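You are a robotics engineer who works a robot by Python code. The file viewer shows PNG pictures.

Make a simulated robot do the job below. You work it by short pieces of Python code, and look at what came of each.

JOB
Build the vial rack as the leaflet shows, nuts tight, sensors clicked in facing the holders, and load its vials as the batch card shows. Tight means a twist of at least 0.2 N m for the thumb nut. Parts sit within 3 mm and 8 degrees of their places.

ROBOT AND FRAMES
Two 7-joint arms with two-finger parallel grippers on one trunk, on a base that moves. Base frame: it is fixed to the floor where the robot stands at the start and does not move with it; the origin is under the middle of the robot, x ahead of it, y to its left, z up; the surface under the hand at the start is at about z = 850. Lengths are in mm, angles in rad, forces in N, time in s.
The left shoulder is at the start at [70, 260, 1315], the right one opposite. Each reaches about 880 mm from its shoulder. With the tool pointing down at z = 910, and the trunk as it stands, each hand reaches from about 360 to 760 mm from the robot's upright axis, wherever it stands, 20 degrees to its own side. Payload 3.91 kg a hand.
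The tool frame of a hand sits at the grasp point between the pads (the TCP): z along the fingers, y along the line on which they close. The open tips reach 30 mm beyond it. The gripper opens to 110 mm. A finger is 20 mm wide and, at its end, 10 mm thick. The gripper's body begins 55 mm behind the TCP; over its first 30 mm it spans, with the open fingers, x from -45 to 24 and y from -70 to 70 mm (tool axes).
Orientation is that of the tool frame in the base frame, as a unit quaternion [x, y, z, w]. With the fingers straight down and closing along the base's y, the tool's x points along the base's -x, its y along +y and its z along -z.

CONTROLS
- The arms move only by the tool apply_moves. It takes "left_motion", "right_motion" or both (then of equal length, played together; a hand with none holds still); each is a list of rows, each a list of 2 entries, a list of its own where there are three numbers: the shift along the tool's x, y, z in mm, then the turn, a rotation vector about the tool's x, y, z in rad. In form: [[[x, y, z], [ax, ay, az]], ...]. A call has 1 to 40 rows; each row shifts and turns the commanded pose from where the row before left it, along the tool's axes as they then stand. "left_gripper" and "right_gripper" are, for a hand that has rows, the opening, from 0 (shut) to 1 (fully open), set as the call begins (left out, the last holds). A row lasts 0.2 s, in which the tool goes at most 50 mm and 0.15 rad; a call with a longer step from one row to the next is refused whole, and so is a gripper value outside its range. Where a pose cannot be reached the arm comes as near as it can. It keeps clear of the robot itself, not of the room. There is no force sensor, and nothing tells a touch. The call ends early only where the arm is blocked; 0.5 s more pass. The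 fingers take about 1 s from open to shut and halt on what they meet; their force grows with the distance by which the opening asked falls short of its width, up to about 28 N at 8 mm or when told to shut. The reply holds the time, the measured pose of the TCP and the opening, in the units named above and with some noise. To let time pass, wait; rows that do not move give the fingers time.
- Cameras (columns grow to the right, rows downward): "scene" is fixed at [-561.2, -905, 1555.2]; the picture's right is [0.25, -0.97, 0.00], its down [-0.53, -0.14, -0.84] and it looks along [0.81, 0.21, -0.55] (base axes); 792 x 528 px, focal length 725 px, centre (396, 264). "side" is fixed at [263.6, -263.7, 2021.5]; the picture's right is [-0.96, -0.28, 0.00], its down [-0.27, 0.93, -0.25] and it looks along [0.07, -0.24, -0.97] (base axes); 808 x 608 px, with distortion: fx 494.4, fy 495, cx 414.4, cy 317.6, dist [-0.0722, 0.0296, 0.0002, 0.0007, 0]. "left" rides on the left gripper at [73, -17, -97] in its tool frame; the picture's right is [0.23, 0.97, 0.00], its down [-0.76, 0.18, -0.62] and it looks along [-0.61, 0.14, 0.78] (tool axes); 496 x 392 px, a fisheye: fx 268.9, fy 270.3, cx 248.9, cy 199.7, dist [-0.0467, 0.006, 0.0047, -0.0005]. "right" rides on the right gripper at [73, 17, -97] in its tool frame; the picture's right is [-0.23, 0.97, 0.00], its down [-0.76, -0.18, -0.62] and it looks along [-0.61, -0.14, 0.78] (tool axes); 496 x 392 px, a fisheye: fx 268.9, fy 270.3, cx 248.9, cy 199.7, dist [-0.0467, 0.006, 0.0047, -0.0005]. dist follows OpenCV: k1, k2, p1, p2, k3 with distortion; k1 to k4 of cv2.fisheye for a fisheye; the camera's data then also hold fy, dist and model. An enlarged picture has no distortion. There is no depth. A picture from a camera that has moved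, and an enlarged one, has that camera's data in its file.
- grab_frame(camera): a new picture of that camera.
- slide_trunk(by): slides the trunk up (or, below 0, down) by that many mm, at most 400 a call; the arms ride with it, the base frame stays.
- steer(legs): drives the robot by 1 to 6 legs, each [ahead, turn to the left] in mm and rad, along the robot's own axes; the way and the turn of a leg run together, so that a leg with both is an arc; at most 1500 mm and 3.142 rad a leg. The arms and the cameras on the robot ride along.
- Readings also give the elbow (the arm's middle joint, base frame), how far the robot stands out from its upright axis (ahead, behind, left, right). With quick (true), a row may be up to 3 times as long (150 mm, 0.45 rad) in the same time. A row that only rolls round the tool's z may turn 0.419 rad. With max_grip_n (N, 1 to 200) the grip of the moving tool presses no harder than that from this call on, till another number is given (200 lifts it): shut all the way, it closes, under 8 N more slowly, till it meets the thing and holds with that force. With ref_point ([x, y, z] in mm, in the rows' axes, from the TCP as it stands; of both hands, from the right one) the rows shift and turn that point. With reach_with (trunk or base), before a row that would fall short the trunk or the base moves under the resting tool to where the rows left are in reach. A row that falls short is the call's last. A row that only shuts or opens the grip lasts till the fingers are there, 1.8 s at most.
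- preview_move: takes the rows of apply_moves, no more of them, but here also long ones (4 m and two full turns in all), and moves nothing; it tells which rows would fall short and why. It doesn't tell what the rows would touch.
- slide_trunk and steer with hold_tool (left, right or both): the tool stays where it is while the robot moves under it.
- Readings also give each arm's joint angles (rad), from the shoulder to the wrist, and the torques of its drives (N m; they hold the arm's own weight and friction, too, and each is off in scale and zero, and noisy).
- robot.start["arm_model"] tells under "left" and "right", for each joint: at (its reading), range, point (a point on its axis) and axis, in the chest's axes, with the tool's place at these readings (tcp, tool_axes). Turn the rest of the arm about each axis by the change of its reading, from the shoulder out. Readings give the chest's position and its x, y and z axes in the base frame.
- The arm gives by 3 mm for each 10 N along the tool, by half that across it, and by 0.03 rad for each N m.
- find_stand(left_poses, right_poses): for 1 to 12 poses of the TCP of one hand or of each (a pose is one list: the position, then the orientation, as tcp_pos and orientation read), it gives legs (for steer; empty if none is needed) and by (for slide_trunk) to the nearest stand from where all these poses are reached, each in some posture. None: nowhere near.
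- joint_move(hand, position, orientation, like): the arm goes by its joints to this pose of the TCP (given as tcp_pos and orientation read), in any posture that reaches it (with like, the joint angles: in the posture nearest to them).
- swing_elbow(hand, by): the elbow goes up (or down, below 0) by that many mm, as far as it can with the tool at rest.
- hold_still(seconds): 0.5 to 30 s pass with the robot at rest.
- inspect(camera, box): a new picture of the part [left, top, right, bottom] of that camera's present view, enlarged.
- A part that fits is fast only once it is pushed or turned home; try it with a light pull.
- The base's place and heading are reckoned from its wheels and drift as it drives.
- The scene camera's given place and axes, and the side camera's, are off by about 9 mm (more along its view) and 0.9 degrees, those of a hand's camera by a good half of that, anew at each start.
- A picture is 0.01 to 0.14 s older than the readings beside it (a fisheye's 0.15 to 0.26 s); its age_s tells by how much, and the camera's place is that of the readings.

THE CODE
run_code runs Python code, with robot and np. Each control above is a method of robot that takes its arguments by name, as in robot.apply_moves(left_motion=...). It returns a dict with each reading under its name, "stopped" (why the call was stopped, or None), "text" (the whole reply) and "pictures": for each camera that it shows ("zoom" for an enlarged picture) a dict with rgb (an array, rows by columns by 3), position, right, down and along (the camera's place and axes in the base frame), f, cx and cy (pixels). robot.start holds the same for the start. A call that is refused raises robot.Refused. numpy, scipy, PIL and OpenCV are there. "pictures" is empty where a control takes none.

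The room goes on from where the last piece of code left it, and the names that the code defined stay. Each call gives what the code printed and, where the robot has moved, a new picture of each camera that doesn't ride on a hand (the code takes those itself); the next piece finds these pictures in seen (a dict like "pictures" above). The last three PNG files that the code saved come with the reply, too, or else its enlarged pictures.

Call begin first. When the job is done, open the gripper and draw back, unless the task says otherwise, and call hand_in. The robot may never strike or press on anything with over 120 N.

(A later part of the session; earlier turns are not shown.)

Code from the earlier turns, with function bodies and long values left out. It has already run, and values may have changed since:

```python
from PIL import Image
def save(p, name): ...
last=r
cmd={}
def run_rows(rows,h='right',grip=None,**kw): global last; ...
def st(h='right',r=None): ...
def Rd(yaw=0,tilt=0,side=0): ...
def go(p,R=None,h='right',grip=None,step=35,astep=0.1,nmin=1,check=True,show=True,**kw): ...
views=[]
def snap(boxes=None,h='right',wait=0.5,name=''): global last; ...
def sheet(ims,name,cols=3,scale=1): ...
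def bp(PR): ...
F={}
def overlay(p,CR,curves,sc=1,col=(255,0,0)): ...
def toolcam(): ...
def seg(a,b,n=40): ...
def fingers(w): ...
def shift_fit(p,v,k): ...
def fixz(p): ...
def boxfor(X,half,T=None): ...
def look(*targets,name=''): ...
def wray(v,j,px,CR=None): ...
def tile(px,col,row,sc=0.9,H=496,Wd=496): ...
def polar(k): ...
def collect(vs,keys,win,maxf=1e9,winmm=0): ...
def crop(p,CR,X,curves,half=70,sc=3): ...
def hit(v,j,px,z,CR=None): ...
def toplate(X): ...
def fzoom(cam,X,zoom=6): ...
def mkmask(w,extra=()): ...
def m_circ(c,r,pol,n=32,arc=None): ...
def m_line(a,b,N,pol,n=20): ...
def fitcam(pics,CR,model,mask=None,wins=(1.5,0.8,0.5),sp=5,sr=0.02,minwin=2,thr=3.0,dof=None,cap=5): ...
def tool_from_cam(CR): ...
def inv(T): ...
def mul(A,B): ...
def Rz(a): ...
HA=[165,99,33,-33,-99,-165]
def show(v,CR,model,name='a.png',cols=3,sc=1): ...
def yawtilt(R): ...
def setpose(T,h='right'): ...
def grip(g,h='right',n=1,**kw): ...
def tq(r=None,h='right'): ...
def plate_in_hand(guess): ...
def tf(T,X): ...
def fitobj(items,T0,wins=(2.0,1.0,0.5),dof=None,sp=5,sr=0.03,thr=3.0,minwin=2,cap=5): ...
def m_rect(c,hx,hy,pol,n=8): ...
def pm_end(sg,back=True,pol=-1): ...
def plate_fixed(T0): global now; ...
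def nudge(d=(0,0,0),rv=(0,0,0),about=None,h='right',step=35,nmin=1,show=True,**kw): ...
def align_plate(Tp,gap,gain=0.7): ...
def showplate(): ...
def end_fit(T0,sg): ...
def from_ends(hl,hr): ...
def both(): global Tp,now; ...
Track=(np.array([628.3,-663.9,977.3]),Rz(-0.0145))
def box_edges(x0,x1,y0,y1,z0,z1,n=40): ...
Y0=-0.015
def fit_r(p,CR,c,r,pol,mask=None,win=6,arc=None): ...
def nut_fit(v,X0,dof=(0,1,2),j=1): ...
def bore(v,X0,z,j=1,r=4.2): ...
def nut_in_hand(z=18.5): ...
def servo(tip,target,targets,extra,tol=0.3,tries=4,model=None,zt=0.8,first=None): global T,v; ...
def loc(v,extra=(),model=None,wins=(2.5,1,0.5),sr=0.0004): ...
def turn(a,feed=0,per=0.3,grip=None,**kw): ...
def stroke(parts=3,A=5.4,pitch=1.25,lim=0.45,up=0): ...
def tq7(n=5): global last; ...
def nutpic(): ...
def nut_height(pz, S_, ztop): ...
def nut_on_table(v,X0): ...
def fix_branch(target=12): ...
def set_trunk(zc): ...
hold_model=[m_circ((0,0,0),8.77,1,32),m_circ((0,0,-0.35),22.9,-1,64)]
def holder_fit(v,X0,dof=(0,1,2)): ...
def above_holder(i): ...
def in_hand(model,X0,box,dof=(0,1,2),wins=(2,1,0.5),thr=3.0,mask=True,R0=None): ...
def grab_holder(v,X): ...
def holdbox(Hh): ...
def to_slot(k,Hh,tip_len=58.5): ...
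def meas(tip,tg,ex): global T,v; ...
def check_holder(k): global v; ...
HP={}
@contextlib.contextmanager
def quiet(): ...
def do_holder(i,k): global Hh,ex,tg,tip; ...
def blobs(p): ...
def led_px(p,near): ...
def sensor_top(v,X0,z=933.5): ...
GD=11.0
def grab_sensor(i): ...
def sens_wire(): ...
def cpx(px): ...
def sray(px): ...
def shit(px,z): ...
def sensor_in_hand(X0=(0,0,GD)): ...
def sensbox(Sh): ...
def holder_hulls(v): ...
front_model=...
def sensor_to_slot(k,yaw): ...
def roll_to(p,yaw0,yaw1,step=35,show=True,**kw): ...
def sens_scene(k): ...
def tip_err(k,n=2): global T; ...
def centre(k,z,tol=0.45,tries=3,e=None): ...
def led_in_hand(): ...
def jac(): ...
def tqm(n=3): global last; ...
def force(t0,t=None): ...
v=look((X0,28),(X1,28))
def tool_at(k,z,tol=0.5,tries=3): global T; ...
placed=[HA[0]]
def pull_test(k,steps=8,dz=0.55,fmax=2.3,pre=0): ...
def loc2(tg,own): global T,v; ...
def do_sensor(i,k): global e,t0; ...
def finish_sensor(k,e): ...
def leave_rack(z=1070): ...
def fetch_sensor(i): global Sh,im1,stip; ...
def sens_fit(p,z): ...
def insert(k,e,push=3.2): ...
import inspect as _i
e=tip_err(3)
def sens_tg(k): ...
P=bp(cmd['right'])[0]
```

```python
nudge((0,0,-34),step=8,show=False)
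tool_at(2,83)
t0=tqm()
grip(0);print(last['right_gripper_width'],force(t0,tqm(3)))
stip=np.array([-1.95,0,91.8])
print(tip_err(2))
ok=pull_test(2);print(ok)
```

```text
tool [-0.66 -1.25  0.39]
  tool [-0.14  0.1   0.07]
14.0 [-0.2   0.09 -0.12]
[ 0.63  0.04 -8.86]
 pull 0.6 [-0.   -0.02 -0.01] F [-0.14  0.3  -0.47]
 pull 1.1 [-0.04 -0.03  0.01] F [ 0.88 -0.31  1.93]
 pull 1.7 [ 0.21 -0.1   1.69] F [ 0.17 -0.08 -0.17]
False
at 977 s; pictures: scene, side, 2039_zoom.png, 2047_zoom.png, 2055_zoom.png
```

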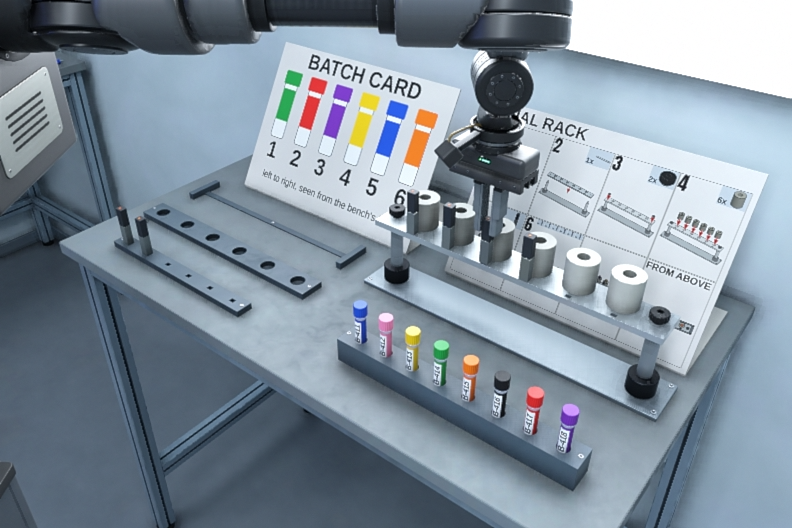

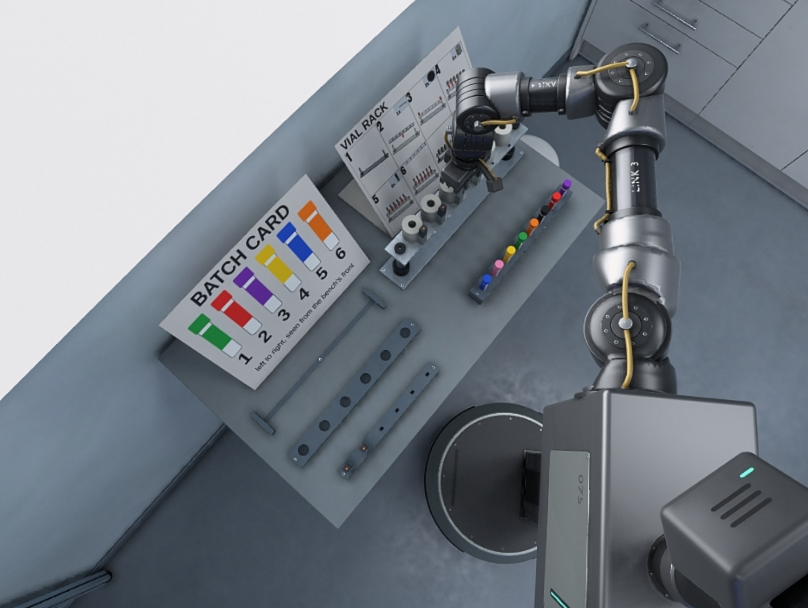

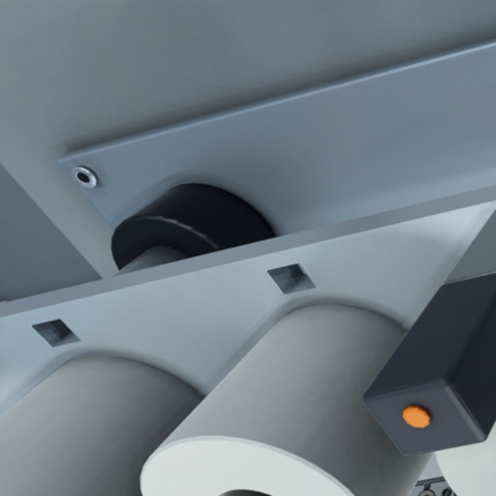

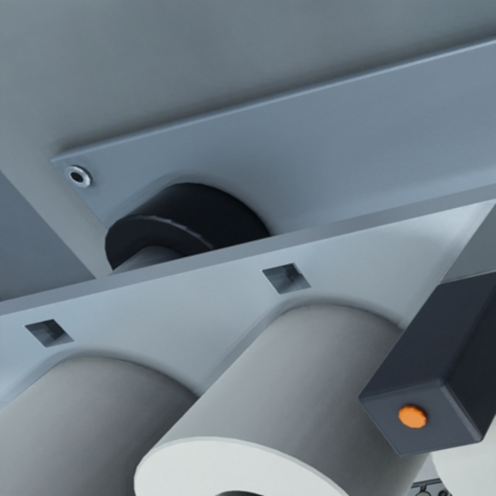

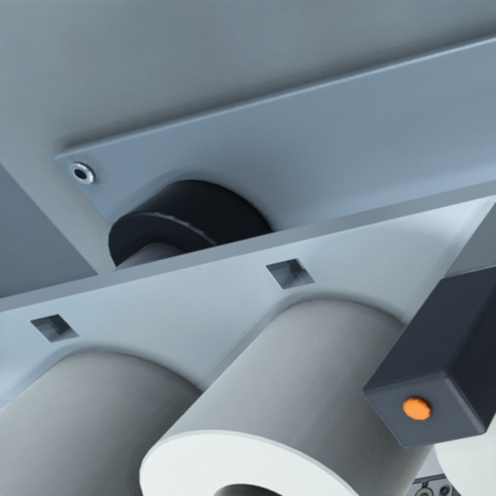

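```python
placed.remove(HA[2])
nudge((0,0,10.5),step=2,show=False)
last=robot.hold_still(seconds=4)
vv=snap([[205,70,315,205]]);fixz(vv['pics'][1]);views.pop()
Sh_,stip_,im1=sens_fit(vv['pics'][1],GD);print(stip_+[0,0.4,0],GD)
print(tip_err(2))
save(im1,'a.png') if False else None
```

```text
sensor top [-0.77 -0.54 11.  ] axis mrad [18.19 -1.03] tip [-0.99 -0.62 92.02] [(87, 0.19)]
[-0.99 -0.22 92.02] 11.0
[0.98 0.29 1.81]
at 984 s; pictures: scene, side, 2061_zoom.png, 2064_zoom.png, 2065_zoom.png
```

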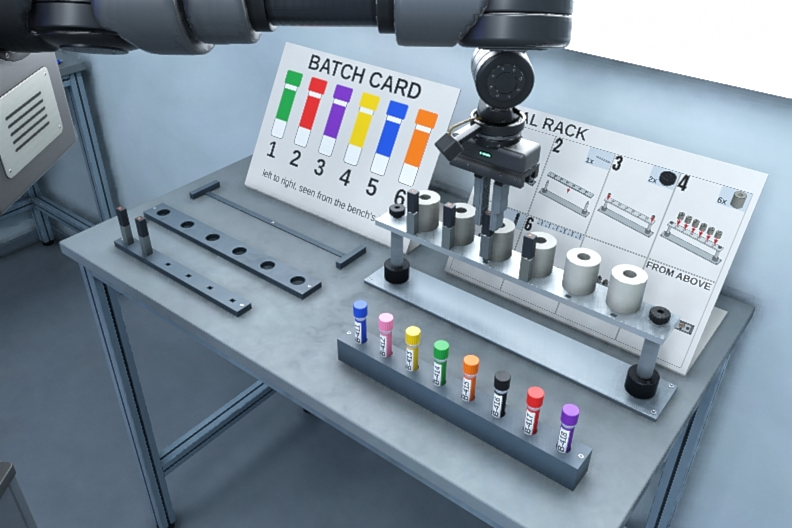

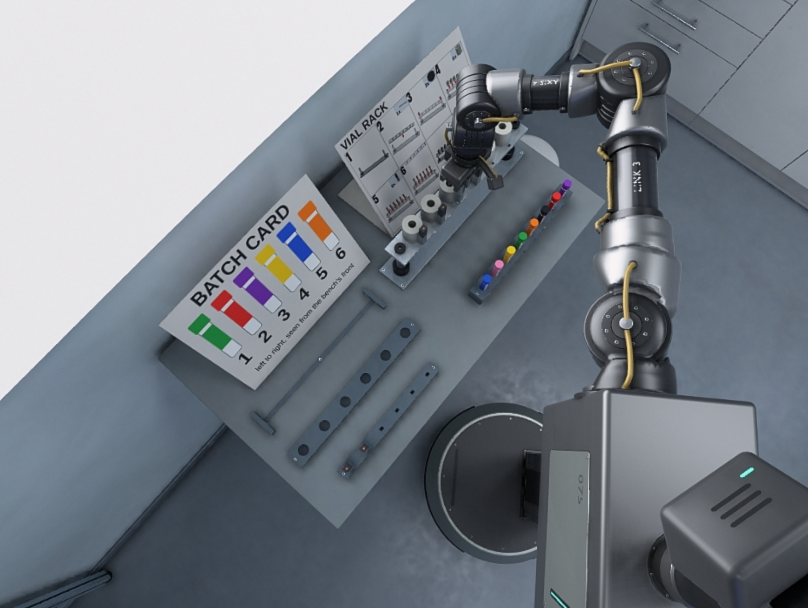

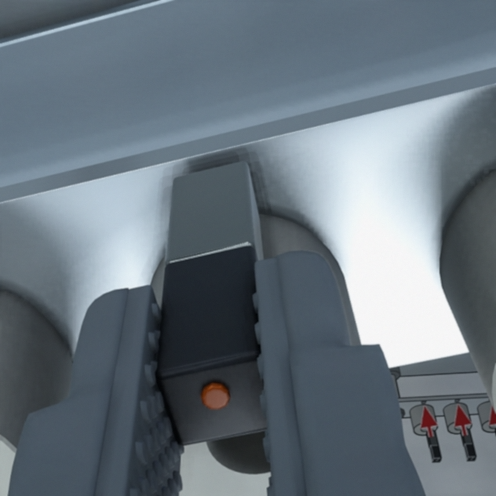

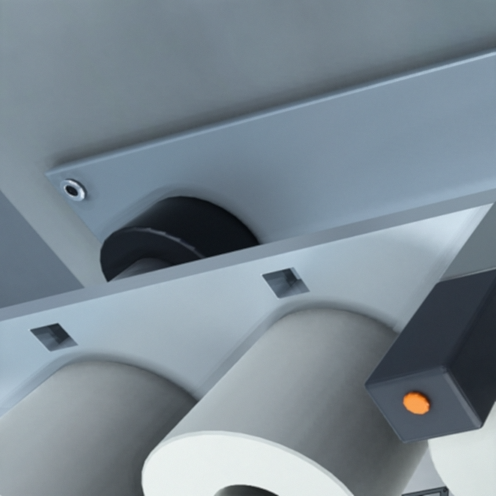

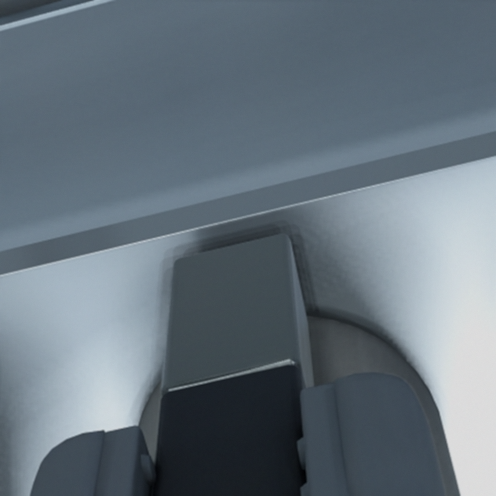

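```python
Sh,stip=Sh_,stip_+[0,0.4,0]
def pull_test(k,steps=10,dz=0.35,fmax=1.3,pre=0):
    e0=tip_err(k,1);tot=pre
    if pre: nudge((0,0,pre),step=0.6,show=False)
    for i in range(steps):
        Fz=force(t0,tqm(4));e=tip_err(k,1);print(' pull %.1f'%tot,e-e0,'F',Fz)
        if e[2]-e0[2]>0.7: return False
        if Fz[2]>fmax: break
        nudge((0,0,dz),show=False);tot+=dz
    nudge((0,0,-1.5),step=0.6,show=False);print(' relaxed',tip_err(k,1),force(t0,tqm(2)));return Fz[2]>fmax
def insert(k,e,push=3.2):
    nudge((-0.3*e[0],-0.3*e[1],-e[2]-4),step=1,show=False);e=tip_err(k,1);Fz=force(t0,tqm(2));print('entered',e,Fz);assert e[2]<-1.5 and Fz[2]>-3
    for i in range(2):
        nudge((-0.12*Fz[0],-0.12*Fz[1],-1.7),step=0.85,show=False);Fz=force(t0,tqm(2))
    e=tip_err(k,1);print('  ',e,Fz)
    nudge((-0.12*Fz[0],-0.12*Fz[1],-(8.8+e[2])-push),step=0.75,show=False);e=tip_err(k,1);Fz=force(t0,tqm(2));print('pressed',e,Fz)
    return e,Fz
def finish_sensor(k,e):
    global vA
    e,Fz=insert(k,e,push=4.0)
    vA=snap([[205,70,315,205]]);views.pop()
    ok=pull_test(k,pre=max(0,-Fz[2]/2.7-1.0));print('holds',ok);assert ok
    with quiet(): grip(0.3);nudge((0,0,34),step=8);placed.append(HA[k]);tool_at(k,117,tries=1)
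e=centre(2,1.5,tries=5);print(e);assert np.hypot(*e[:2])<0.8
t0=tqm()
finish_sensor(2,e)
Image.fromarray(np.hstack([vv['pics'][1]['rgb'],vA['pics'][1]['rgb']]).astype(np.uint8)).save('a.png')
```

```text
[0.02 0.06 1.59]
entered [ 0.01 -0.39 -3.2 ] [ 0.1  -0.24 -0.05]
   [ 0.01  0.17 -6.54] [0.2  0.32 0.61]
pressed [-0.28 -0.21 -9.07] [ 1.61  1.68 -7.83]
 pull 1.9 [0.02 0.01 0.02] F [ 1.46  1.31 -5.11]
 pull 2.2 [0.01 0.05 0.05] F [ 1.41  1.44 -2.61]
 pull 2.6 [0.01 0.04 0.05] F [ 1.3   1.37 -2.8 ]
 pull 2.9 [0.01 0.04 0.05] F [ 1.37  1.35 -2.5 ]
 pull 3.3 [0.02 0.04 0.04] F [ 1.42  1.47 -2.92]
 pull 3.6 [0.02 0.   0.01] F [ 1.68  1.3  -0.36]
 pull 4.0 [0.02 0.01 0.01] F [ 1.75  1.2  -0.42]
 pull 4.3 [ 0.03  0.01 -0.06] F [0.28 0.13 0.01]
 pull 4.7 [-0.01  0.01  0.02] F [ 0.82 -0.64  2.63]
 relaxed [-0.21 -0.15 -9.12] [ 0.4  -0.11 -2.37]
holds True
at 1029 s; pictures: scene, side, a.png
```

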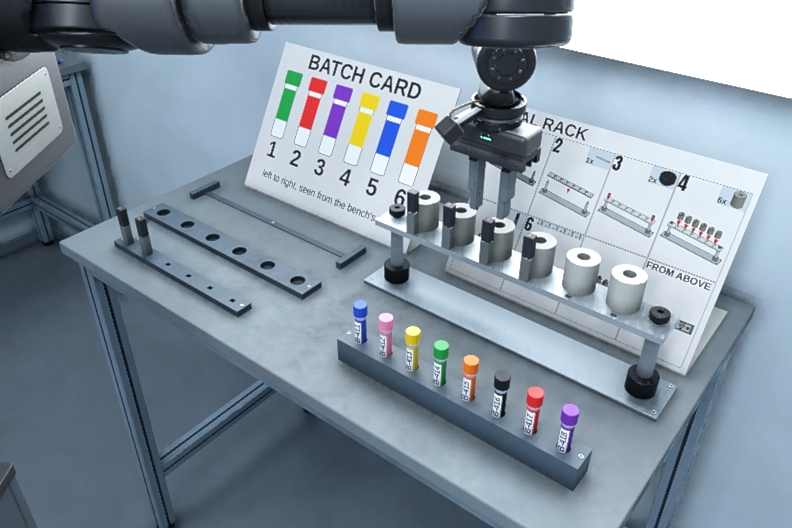

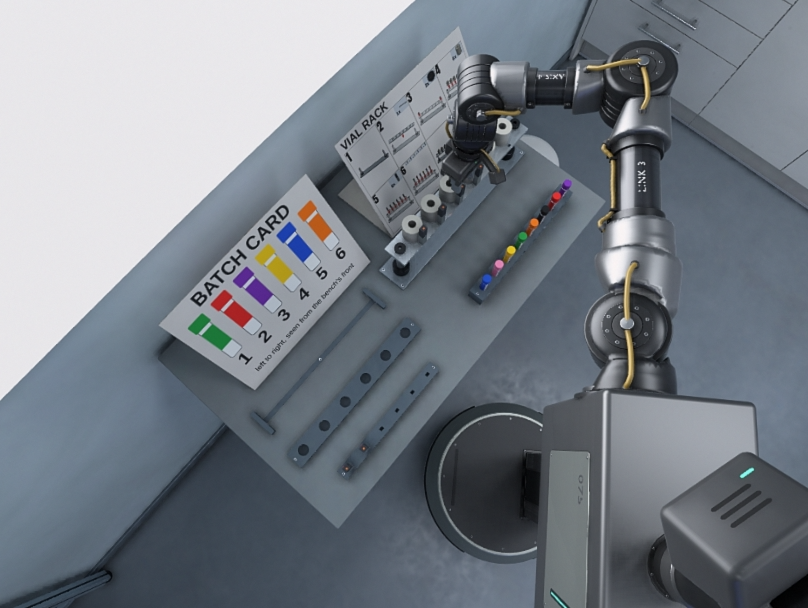

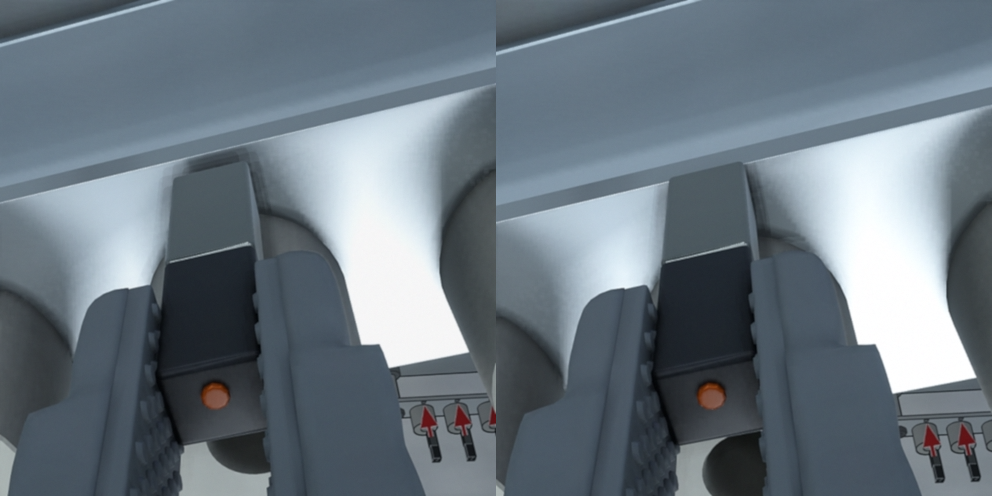

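```python
def do_sensor(i,k):
    global t0,e
    with quiet(): fetch_sensor(i)
    print('top',Sh[0],'tip',stip);assert np.abs(stip-[-1.7,0,92]).max()<3.5
    with quiet():
        P=bp(cmd['right'])[0];go((P[0]+50,P[1],1060),show=False)
        sensor_to_slot(k,2*np.pi+Y0)
        e=tip_err(k);nudge(Track[1]@([0,0,4]-e),step=4);e=centre(k,1.5,tries=6)
    print('centred',e);assert np.hypot(*e[:2])<0.9
    t0=tqm()
    finish_sensor(k,e)
print(placed)
do_sensor(1,4)
Image.fromarray(np.hstack([vA['pics'][1]['rgb'],v['pics'][2]['rgb']]).astype(np.uint8)).save('a.png')
```

```text
[165, 99, -33, 33]
top [-0.28 -0.61 10.34] tip [-1.39  0.15 91.35]
centred [-0.36  0.03  2.2 ]
entered [ 0.21  0.   -4.12] [ 0.9  -0.04  0.62]
   [ 0.2  -0.2  -7.95] [ 0.46 -0.53  0.42]
pressed [-0.12  0.21 -9.07] [-0.56  1.31 -9.89]
 pull 2.7 [-0.01 -0.08 -0.14] F [ 1.44 -1.89 -1.54]
 pull 3.0 [-0.07  0.05  0.09] F [ 2.03  0.57 -0.11]
 pull 3.4 [-0.06 -0.    0.01] F [2.11 0.63 0.65]
 pull 3.7 [-0.05 -0.   -0.01] F [1.66 0.58 0.74]
 pull 4.1 [-0.06  0.01  0.05] F [ 0.78 -1.01  2.7 ]
 relaxed [-0.17  0.18 -9.13] [ 0.18 -0.08 -2.26]
holds True
at 1102 s; pictures: scene, side, a.png
```

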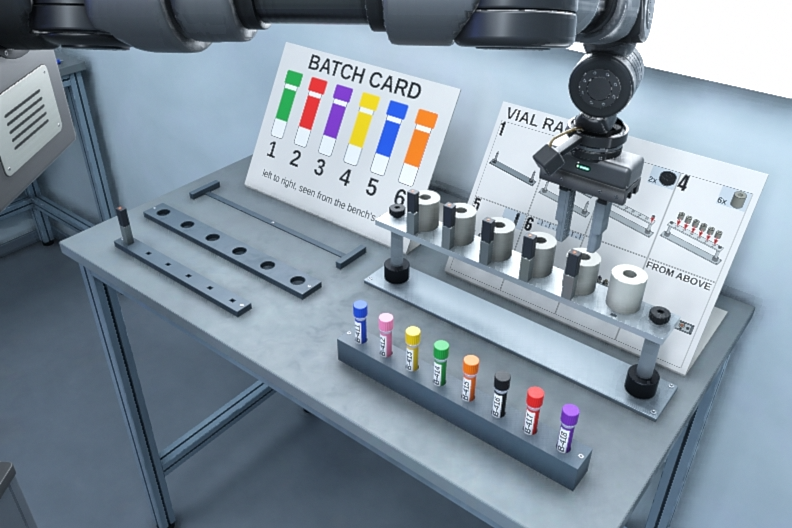

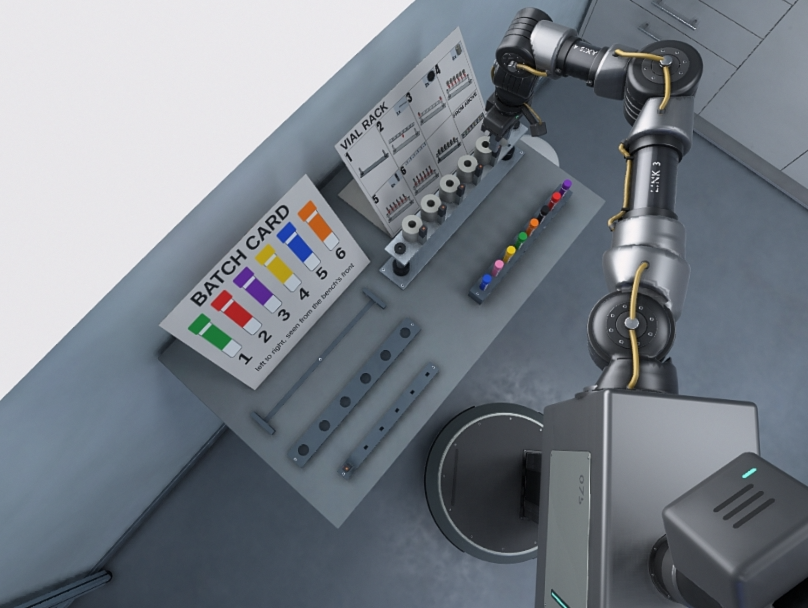

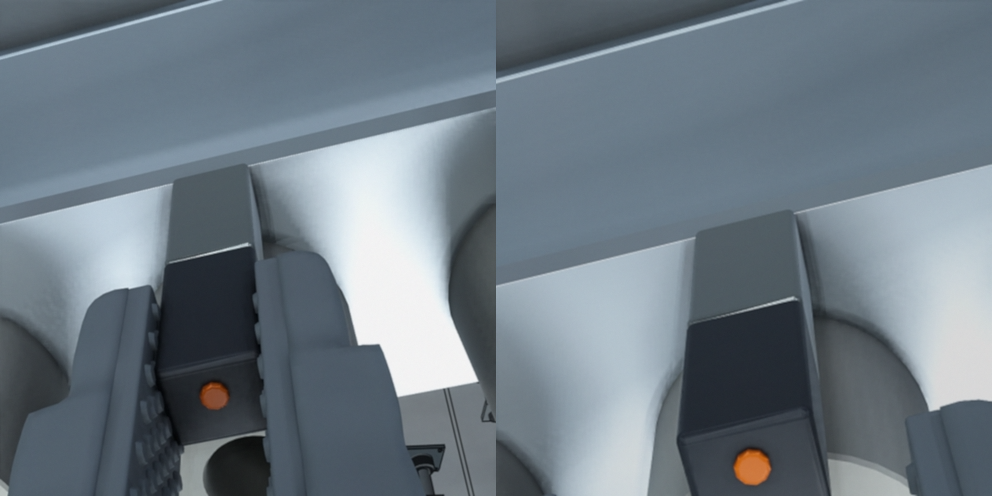

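```python
with quiet(): fetch_sensor(0)
print('top',Sh[0],'tip',stip);assert np.abs(stip-[-1.7,0,92]).max()<3.5
with quiet():
    P=bp(cmd['right'])[0];go((P[0]+50,P[1],1060),show=False)
    sensor_to_slot(5,2*np.pi+Y0)
st()
T=loc2(sens_tg(5),[sensbox(Sh)]);e=tf(T,stip)-[-23,HA[5],0];print(e)
ims=[overlay(p,v['CRr'],[m[0] for m in front_model],1) for p in v['pics'][1:]]
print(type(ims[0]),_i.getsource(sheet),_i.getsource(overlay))
```

```text
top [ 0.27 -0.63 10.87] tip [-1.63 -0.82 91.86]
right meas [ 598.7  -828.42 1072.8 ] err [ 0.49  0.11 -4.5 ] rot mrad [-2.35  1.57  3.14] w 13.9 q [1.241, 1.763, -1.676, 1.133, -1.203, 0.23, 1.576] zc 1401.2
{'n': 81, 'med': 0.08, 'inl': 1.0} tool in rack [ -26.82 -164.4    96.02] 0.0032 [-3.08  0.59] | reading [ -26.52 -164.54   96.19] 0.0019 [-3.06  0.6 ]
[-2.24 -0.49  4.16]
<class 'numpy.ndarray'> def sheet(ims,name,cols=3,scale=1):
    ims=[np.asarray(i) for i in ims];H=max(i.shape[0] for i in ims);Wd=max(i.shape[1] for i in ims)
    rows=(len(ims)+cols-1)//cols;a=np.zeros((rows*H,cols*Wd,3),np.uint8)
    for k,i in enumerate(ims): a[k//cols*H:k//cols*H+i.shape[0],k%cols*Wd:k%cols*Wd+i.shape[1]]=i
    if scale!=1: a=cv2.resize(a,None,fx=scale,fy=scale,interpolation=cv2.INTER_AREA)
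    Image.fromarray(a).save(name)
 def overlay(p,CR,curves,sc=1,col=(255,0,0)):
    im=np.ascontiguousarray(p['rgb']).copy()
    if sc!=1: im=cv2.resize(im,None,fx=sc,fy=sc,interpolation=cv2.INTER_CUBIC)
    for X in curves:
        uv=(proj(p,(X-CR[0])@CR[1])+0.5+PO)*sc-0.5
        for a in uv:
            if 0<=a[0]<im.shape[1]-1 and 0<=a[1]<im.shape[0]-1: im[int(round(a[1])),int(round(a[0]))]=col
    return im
at 1140 s; pictures: scene, side, 2367_zoom.png, 2382_zoom.png, 2383_zoom.png
```

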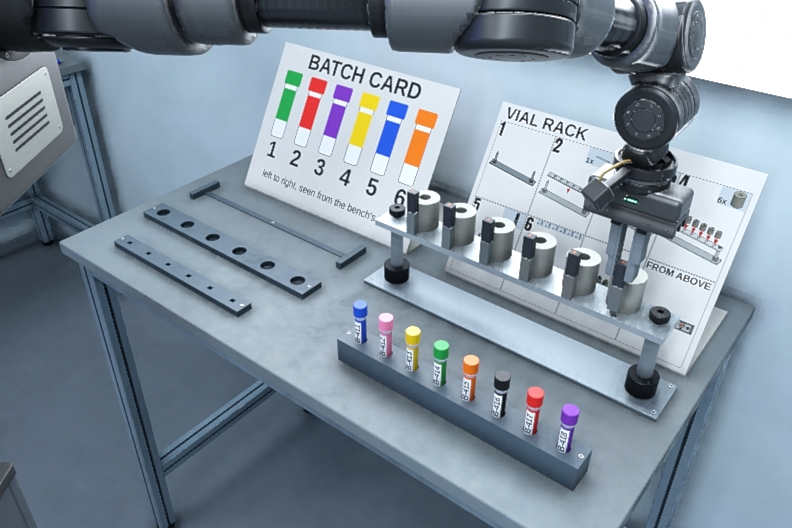

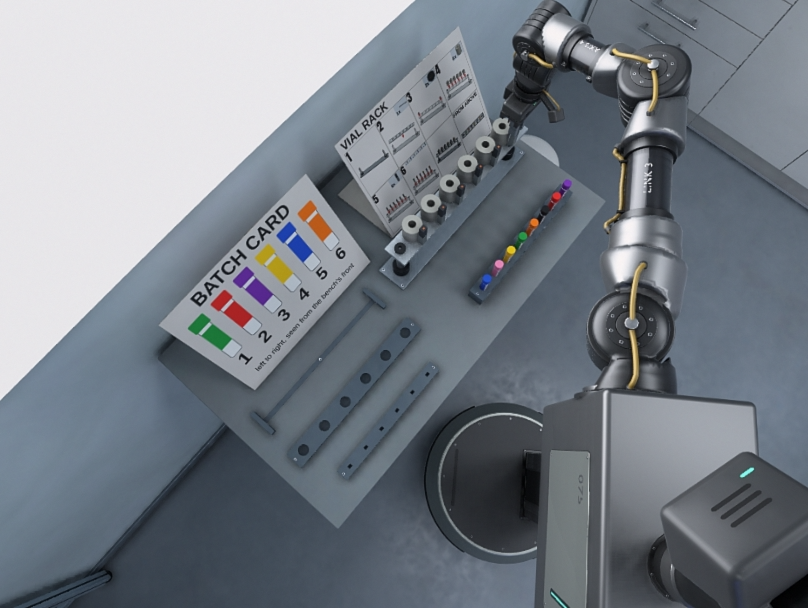

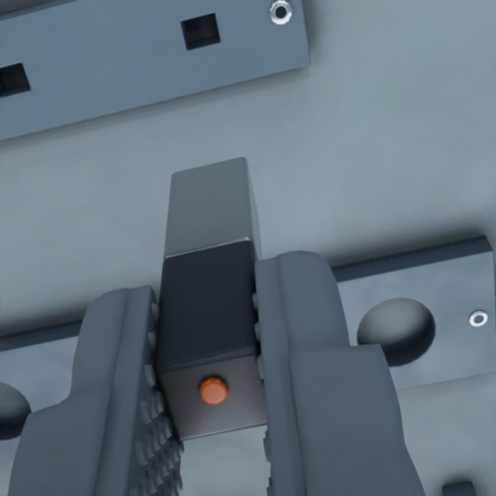

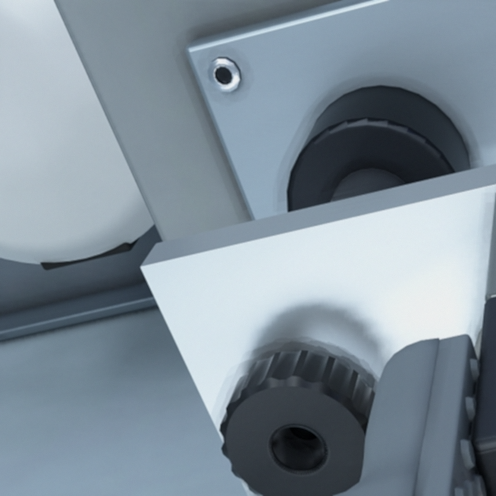

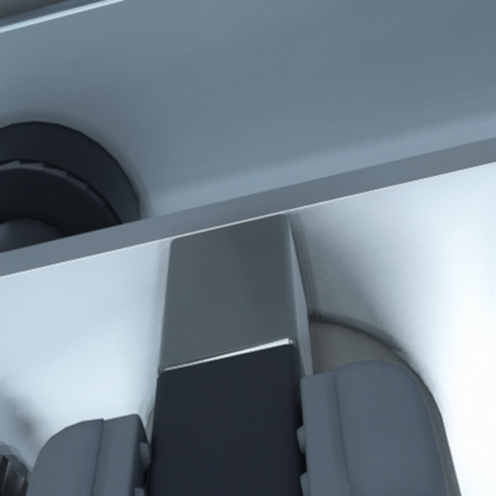

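```python
loaded=[]
def rims(ks):
    out=[]
    for k in ks:
        c=np.array([HP[k][0],HP[k][1],49.2])
        out+= [m_circ(c,8.77,1,32),m_circ(c+[0,0,-0.35],22.9,-1,64)]
    return out
def loc3(tg,own,show=False,wins=(2.5,1,0.5)):
    global v,T,ims
    v=look(*[(tf(Track,np.array(X,float)),h) for X,h in tg]);views.pop()
    Tr=mul(inv(Track),v['T']);Tt=inv(Tr);y0=Tr[0][1]
    ps=[[tf(Tt,np.array([-24.7+x,h+y,z_])) for x in (-7.5,7.5) for y in (-8.5,8.5) for z_ in (-0.5,74)] for h in placed if abs(h-y0)<280]
    ps+=[[tf(Tt,np.array([7+11.5*np.cos(a),HA[k]+11.5*np.sin(a),z_])) for a in np.linspace(0,6.28,12) for z_ in (48,VTOP+2)] for k in loaded if abs(HA[k]-y0)<210]
    m1=mkmask(v['w'],own+ps+holder_hulls(v));m2=mkmask(v['w'],own+ps)
    mod=rims([k for k in range(6) if abs(HA[k]-y0)<150])
    items=[(p,v['CR'],front_model,m1) for p in v['pics']]+[(p,v['CR'],mod,m2) for p in v['pics']]
    To,info=fitobj(items,Track,dof=[0,1,2],wins=wins)
    T=mul(inv(To),v['T']);v['CRr']=mul(inv(To),v['CR'])
    if show:
        print('tool',T[0],'reading',Tr[0],info)
        ims=[overlay(p,v['CRr'],[m[0] for m in front_model+mod],1) for p in v['pics']]
    return T
VTOP=75
for i in range(2):
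    T=loc3([((-23,-215,0),48),((0,HA[4]-5,49),48)],[sensbox(Sh)],True);print(tf(T,stip)-[-23,HA[5],0])
sheet(ims,'a.png')
```

```text
tool [ -26.93 -164.13   96.36] reading [ -26.61 -164.58   96.25] [(82, 0.28), (35, 0.32), (2, 0.66), (161, 0.15), (0, None), (72, 0.31)]
[-2.35 -0.23  4.5 ]
tool [ -26.93 -164.16   96.34] reading [ -26.63 -164.65   96.2 ] [(82, 0.27), (35, 0.3), (2, 0.63), (160, 0.14), (0, None), (73, 0.31)]
[-2.35 -0.25  4.48]
at 1141 s; pictures: scene, side, a.png
```

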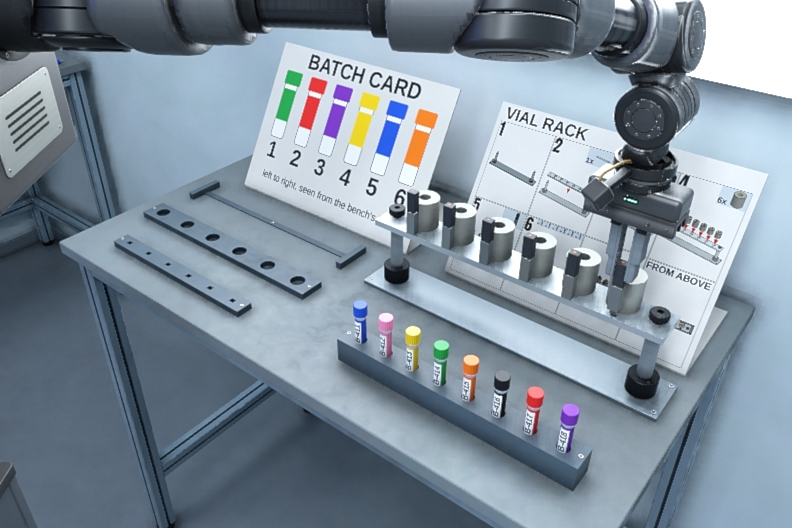

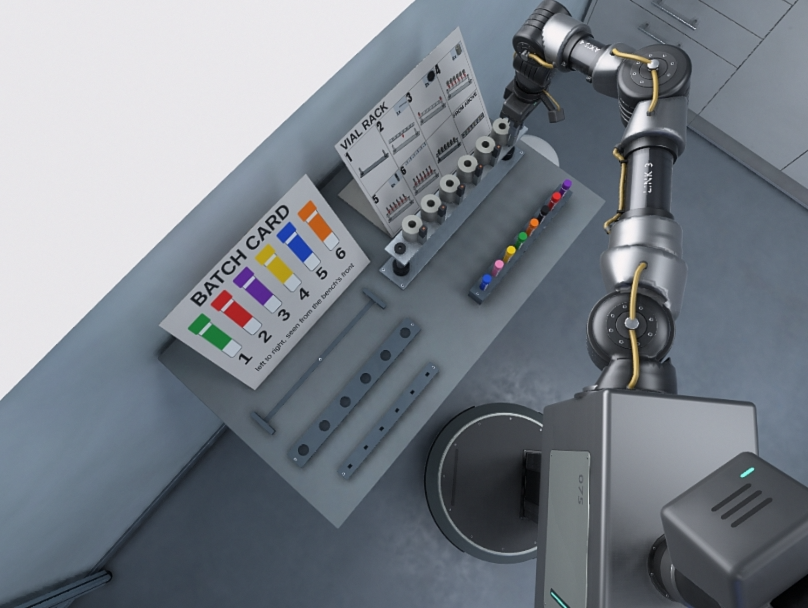

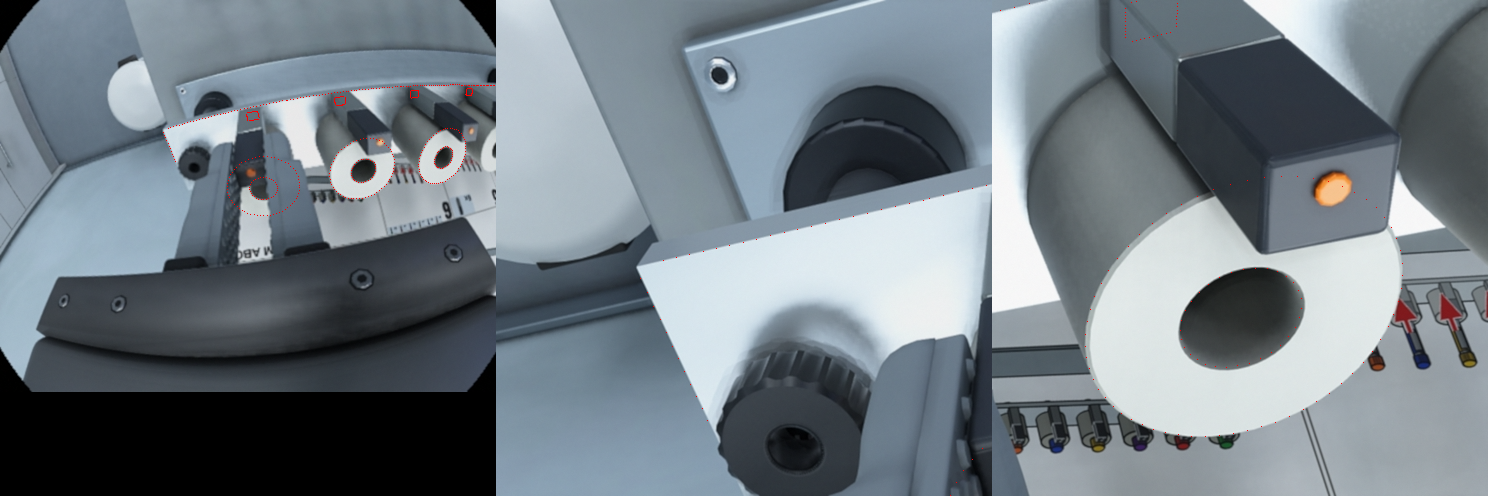

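```python
def tip_err(k,n=2):
    T=loc3([((-23,-215,0),48),((0,HA[4]-5,49),48)],[sensbox(Sh)])
    return tf(T,stip)-[-23,HA[k],0]
e=tip_err(5);nudge(Track[1]@([0,0,4]-e),step=4,show=False);e=centre(5,1.5,tries=6);print(e);assert np.hypot(*e[:2])<0.8
t0=tqm()
finish_sensor(5,e)
Image.fromarray(np.hstack([vA['pics'][1]['rgb'],v['pics'][2]['rgb']]).astype(np.uint8)).save('a.png')
```

```text
centre [0.18 0.05 1.86]
[0.18 0.05 1.86]
entered [ 0.98 -0.21 -4.65] [-2.29  0.46  0.11]
   [ 1.   -0.82 -7.45] [-0.55 -0.28 -0.51]
pressed [ 1.26 -0.66 -9.  ] [ -2.87   2.38 -12.01]
 pull 3.4 [0.01 0.01 0.02] F [-1.31  1.53 -1.44]
 pull 3.8 [ 0.01  0.01 -0.  ] F [-1.33  1.57 -2.08]
 pull 4.1 [-0.02  0.01  0.02] F [-1.32  1.61 -1.73]
 pull 4.5 [-0.02  0.01  0.02] F [-1.34  1.63 -1.76]
 pull 4.8 [-0.05  0.02  0.  ] F [ 0.78 -0.73  2.08]
 relaxed [ 1.27 -0.65 -8.98] [-1.67 -0.67 -2.73]
holds True
at 1178 s; pictures: scene, side, a.png
```

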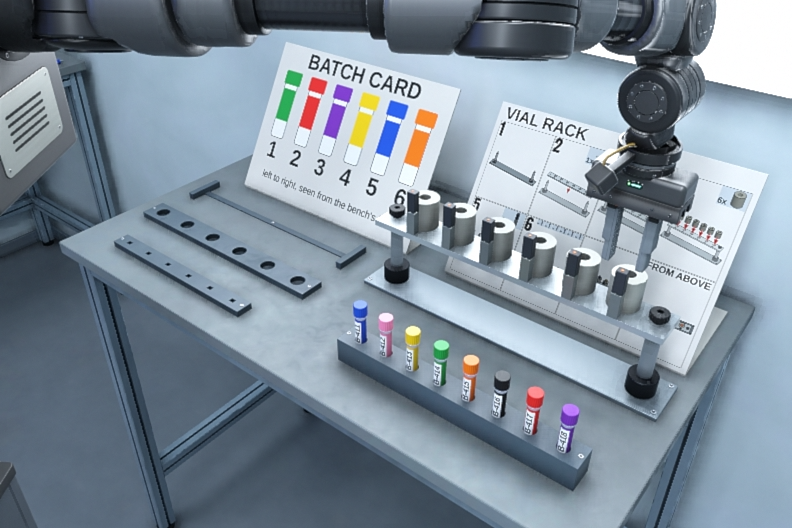

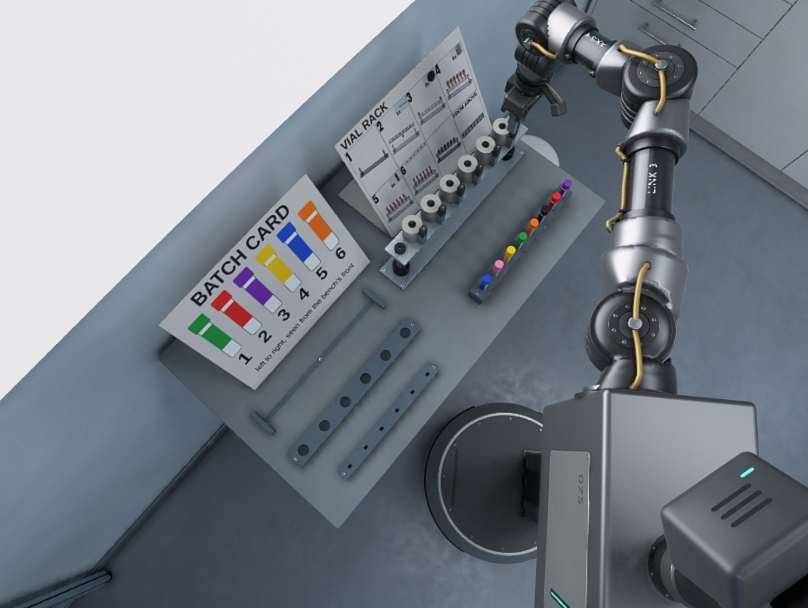

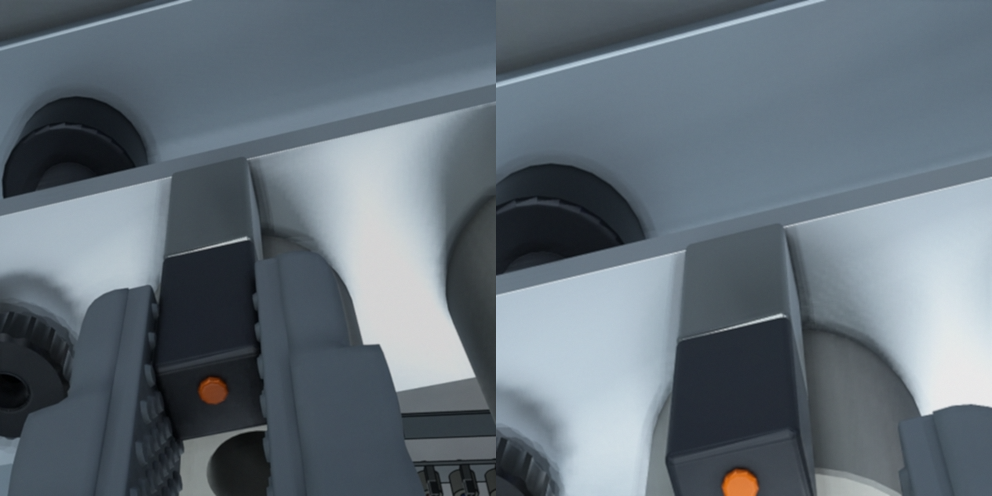

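```python
P=bp(cmd['right'])[0]
go((P[0],P[1],1110),show=False)
go((540,-800,1110),show=False)
go((500,-700,1080),show=False)
st()
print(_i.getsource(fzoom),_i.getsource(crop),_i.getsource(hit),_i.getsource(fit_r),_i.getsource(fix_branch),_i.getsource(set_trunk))
pz=fzoom('scene',np.array([437.2,-806.6,915]))
save(pz,'a.png')
```

```text
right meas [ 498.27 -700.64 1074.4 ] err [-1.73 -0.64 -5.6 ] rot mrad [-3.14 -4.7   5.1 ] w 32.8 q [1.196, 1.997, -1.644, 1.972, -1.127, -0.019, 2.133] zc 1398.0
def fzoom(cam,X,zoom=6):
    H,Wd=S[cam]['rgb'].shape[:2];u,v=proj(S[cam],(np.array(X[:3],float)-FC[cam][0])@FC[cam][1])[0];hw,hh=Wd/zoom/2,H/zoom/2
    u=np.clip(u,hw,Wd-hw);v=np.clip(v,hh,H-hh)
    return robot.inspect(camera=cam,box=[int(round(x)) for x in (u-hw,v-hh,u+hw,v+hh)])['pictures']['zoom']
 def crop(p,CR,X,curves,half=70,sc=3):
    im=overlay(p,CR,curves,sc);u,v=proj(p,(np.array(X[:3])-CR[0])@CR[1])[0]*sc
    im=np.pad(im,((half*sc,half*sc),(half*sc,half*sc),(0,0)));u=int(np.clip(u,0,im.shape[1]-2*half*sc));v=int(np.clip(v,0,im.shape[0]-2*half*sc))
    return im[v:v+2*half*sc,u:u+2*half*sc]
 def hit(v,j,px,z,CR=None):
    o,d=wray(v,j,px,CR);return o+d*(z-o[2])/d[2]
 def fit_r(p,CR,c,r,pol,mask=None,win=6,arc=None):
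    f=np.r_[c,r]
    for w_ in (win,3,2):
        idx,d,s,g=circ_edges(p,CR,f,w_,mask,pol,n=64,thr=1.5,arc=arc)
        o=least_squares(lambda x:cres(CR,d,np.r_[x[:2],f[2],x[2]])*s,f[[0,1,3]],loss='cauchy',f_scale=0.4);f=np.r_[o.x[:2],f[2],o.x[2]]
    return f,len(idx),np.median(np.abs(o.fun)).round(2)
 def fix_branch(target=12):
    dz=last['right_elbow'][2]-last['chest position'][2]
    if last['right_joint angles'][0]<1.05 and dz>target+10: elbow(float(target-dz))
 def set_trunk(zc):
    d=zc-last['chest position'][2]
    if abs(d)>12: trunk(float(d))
at 1183 s; pictures: scene, side, a.png
```

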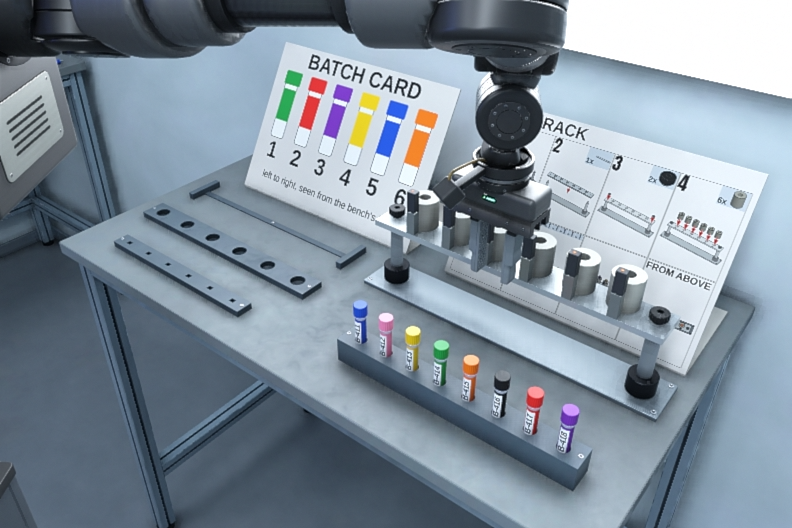

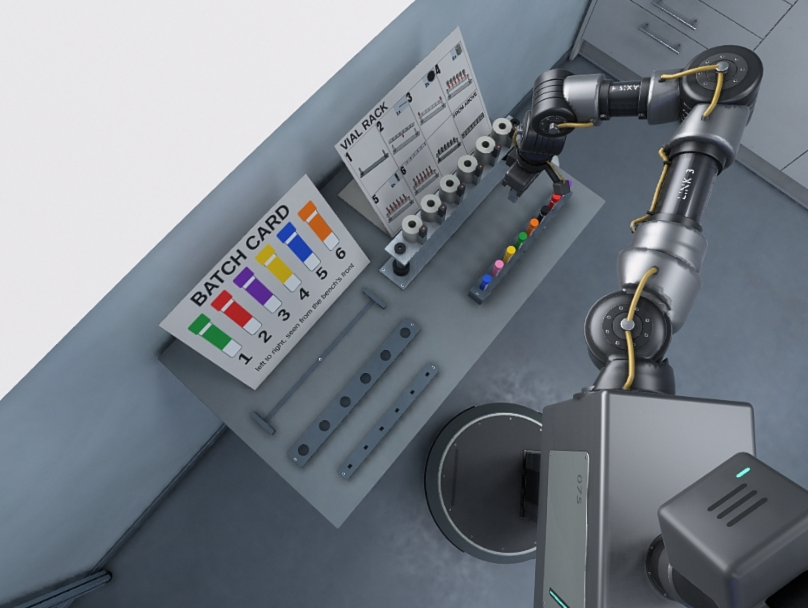

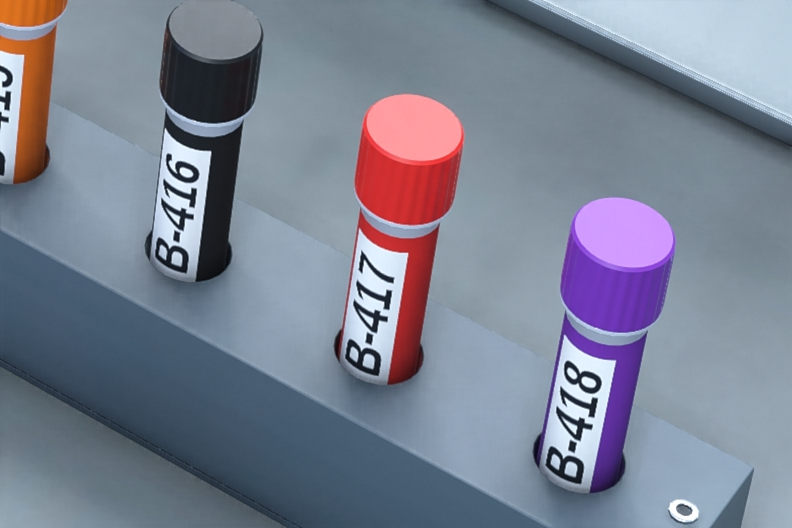

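```python
X=np.array(F['v4'][:3],float);print(X)
go((X[0]+3,X[1],1010),Rd(Y0),grip=0.35,step=25)
v=look((X,36),(X-[0,0,35],50));views.pop()
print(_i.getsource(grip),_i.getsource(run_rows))
f,n,med=fit_r(v['pics'][1],v['CR'],X,9.5,0,win=12);print(f,n,med)
def cyl(c,r,zs,n=48): return [m_circ([c[0],c[1],z],r,0,n)[0] for z in zs]
ims=[overlay(p,v['CR'],cyl(f,f[3],[f[2],f[2]-16])+cyl(f,8,[895])) for p in v['pics']]
sheet(ims,'a.png')
```

```text
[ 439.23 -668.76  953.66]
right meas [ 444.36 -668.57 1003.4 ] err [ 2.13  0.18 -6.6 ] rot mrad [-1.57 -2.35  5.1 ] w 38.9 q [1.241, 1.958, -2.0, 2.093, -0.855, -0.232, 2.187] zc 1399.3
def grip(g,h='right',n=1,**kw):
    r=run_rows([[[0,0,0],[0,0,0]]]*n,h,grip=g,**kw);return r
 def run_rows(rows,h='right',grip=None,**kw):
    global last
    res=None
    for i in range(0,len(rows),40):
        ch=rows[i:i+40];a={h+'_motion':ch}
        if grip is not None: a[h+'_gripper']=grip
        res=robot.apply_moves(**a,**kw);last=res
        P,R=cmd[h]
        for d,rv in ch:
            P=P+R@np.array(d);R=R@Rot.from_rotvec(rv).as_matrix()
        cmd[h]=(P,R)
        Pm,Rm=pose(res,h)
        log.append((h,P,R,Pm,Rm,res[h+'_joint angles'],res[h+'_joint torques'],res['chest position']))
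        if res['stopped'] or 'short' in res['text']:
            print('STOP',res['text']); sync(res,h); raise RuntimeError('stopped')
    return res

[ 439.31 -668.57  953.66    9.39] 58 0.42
at 1185 s; pictures: scene, side, a.png
```

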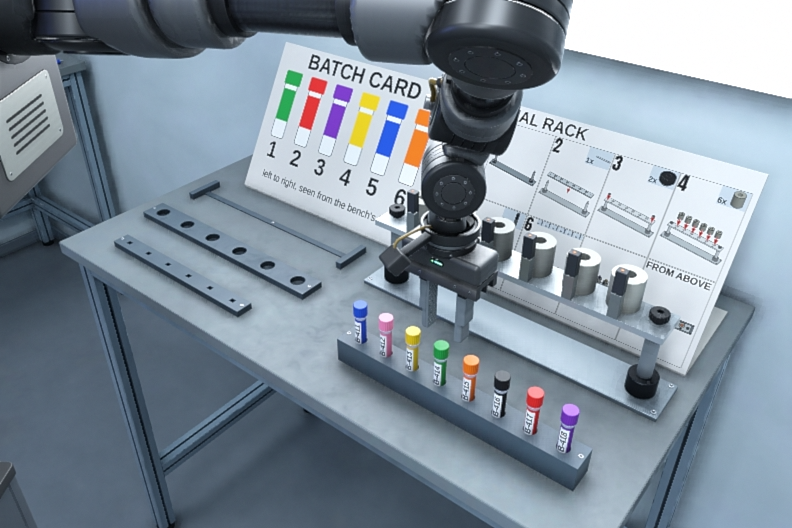

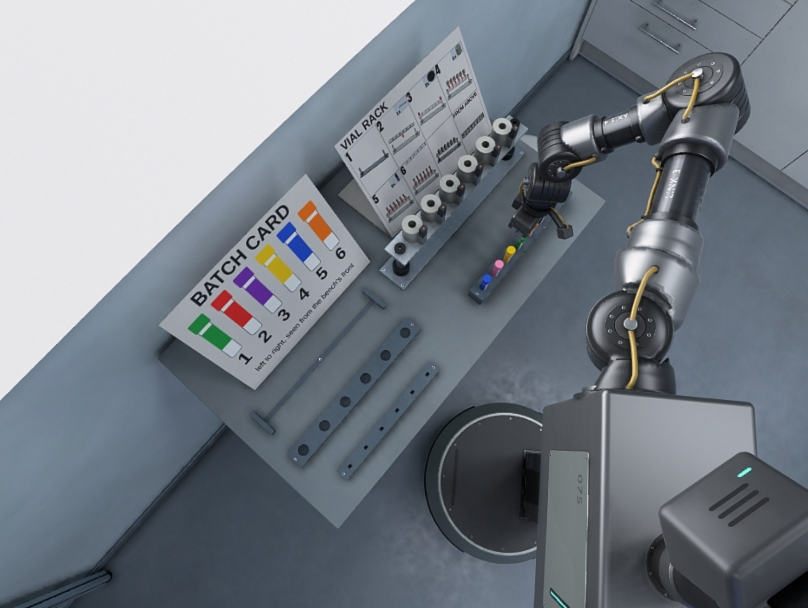

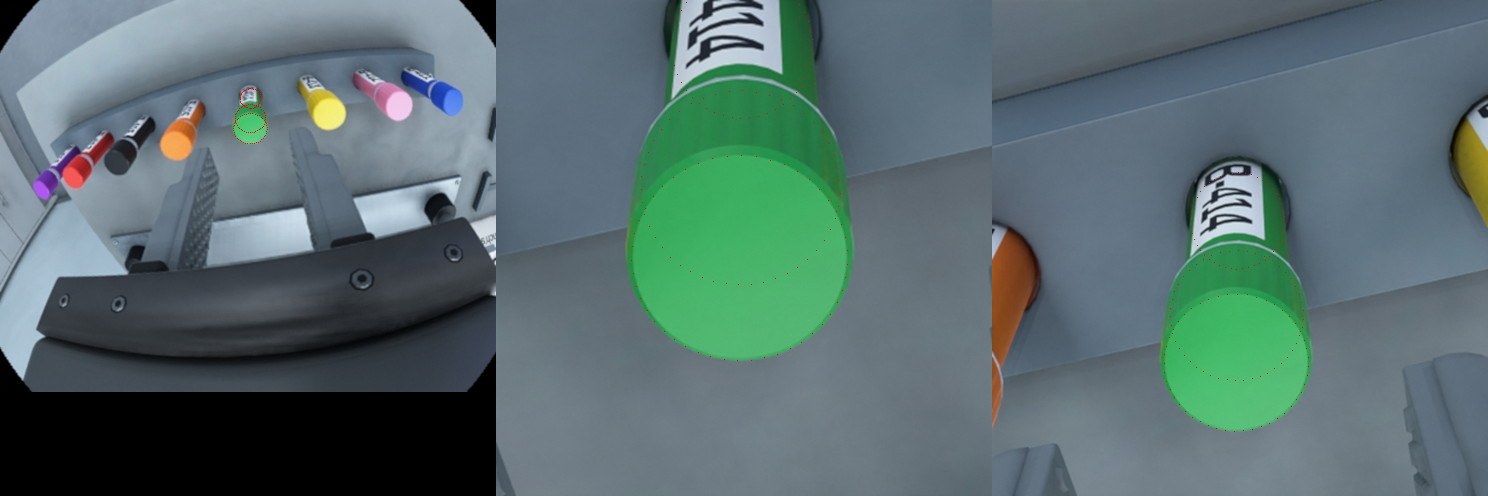

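```python
VD=15.0
def cap_top(v,X0):
    f,n,med=fit_r(v['pics'][1],v['CR'],np.r_[X0[:2],953.66],9.4,0,mask=mkmask(v['w']),win=14)
    print('cap',f,n,med);assert 8.9<f[3]<9.9 and n>25
    return f[:3]
grip(0.3)
d=f[:3]-v['T'][0]+[0,0,VD];print(d)
nudge(d+[0,0,18],step=8,show=False)
v=look((X,40));views.pop();Xs=cap_top(v,X);d=Xs-v['T'][0]+[0,0,VD];print(d)
nudge(d,step=6,show=False)
for it in range(3):
    v=look((X,40));views.pop();Xs=cap_top(v,X);d=Xs-v['T'][0]+[0,0,VD];print(d);assert np.abs(d).max()<5
    if np.hypot(*d[:2])<0.6 and abs(d[2])<0.8: break
    if it<2: nudge(0.8*d,show=False)
ims=[overlay(p,v['CR'],cyl(Xs,9.4,[Xs[2],Xs[2]-16])) for p in v['pics']]
sheet(ims+[fzoom('scene',X)['rgb'][16:512,148:644]],'a.png')
```

```text
[ -5.4    0.14 -35.5 ]
cap [ 439.05 -668.88  953.66    9.34] 62 0.45
[ -0.68   0.27 -17.8 ]
cap [ 438.46 -669.57  953.66    9.23] 63 0.25
[ 0.18  0.02 -0.54]
at 1188 s; pictures: scene, side, a.png
```

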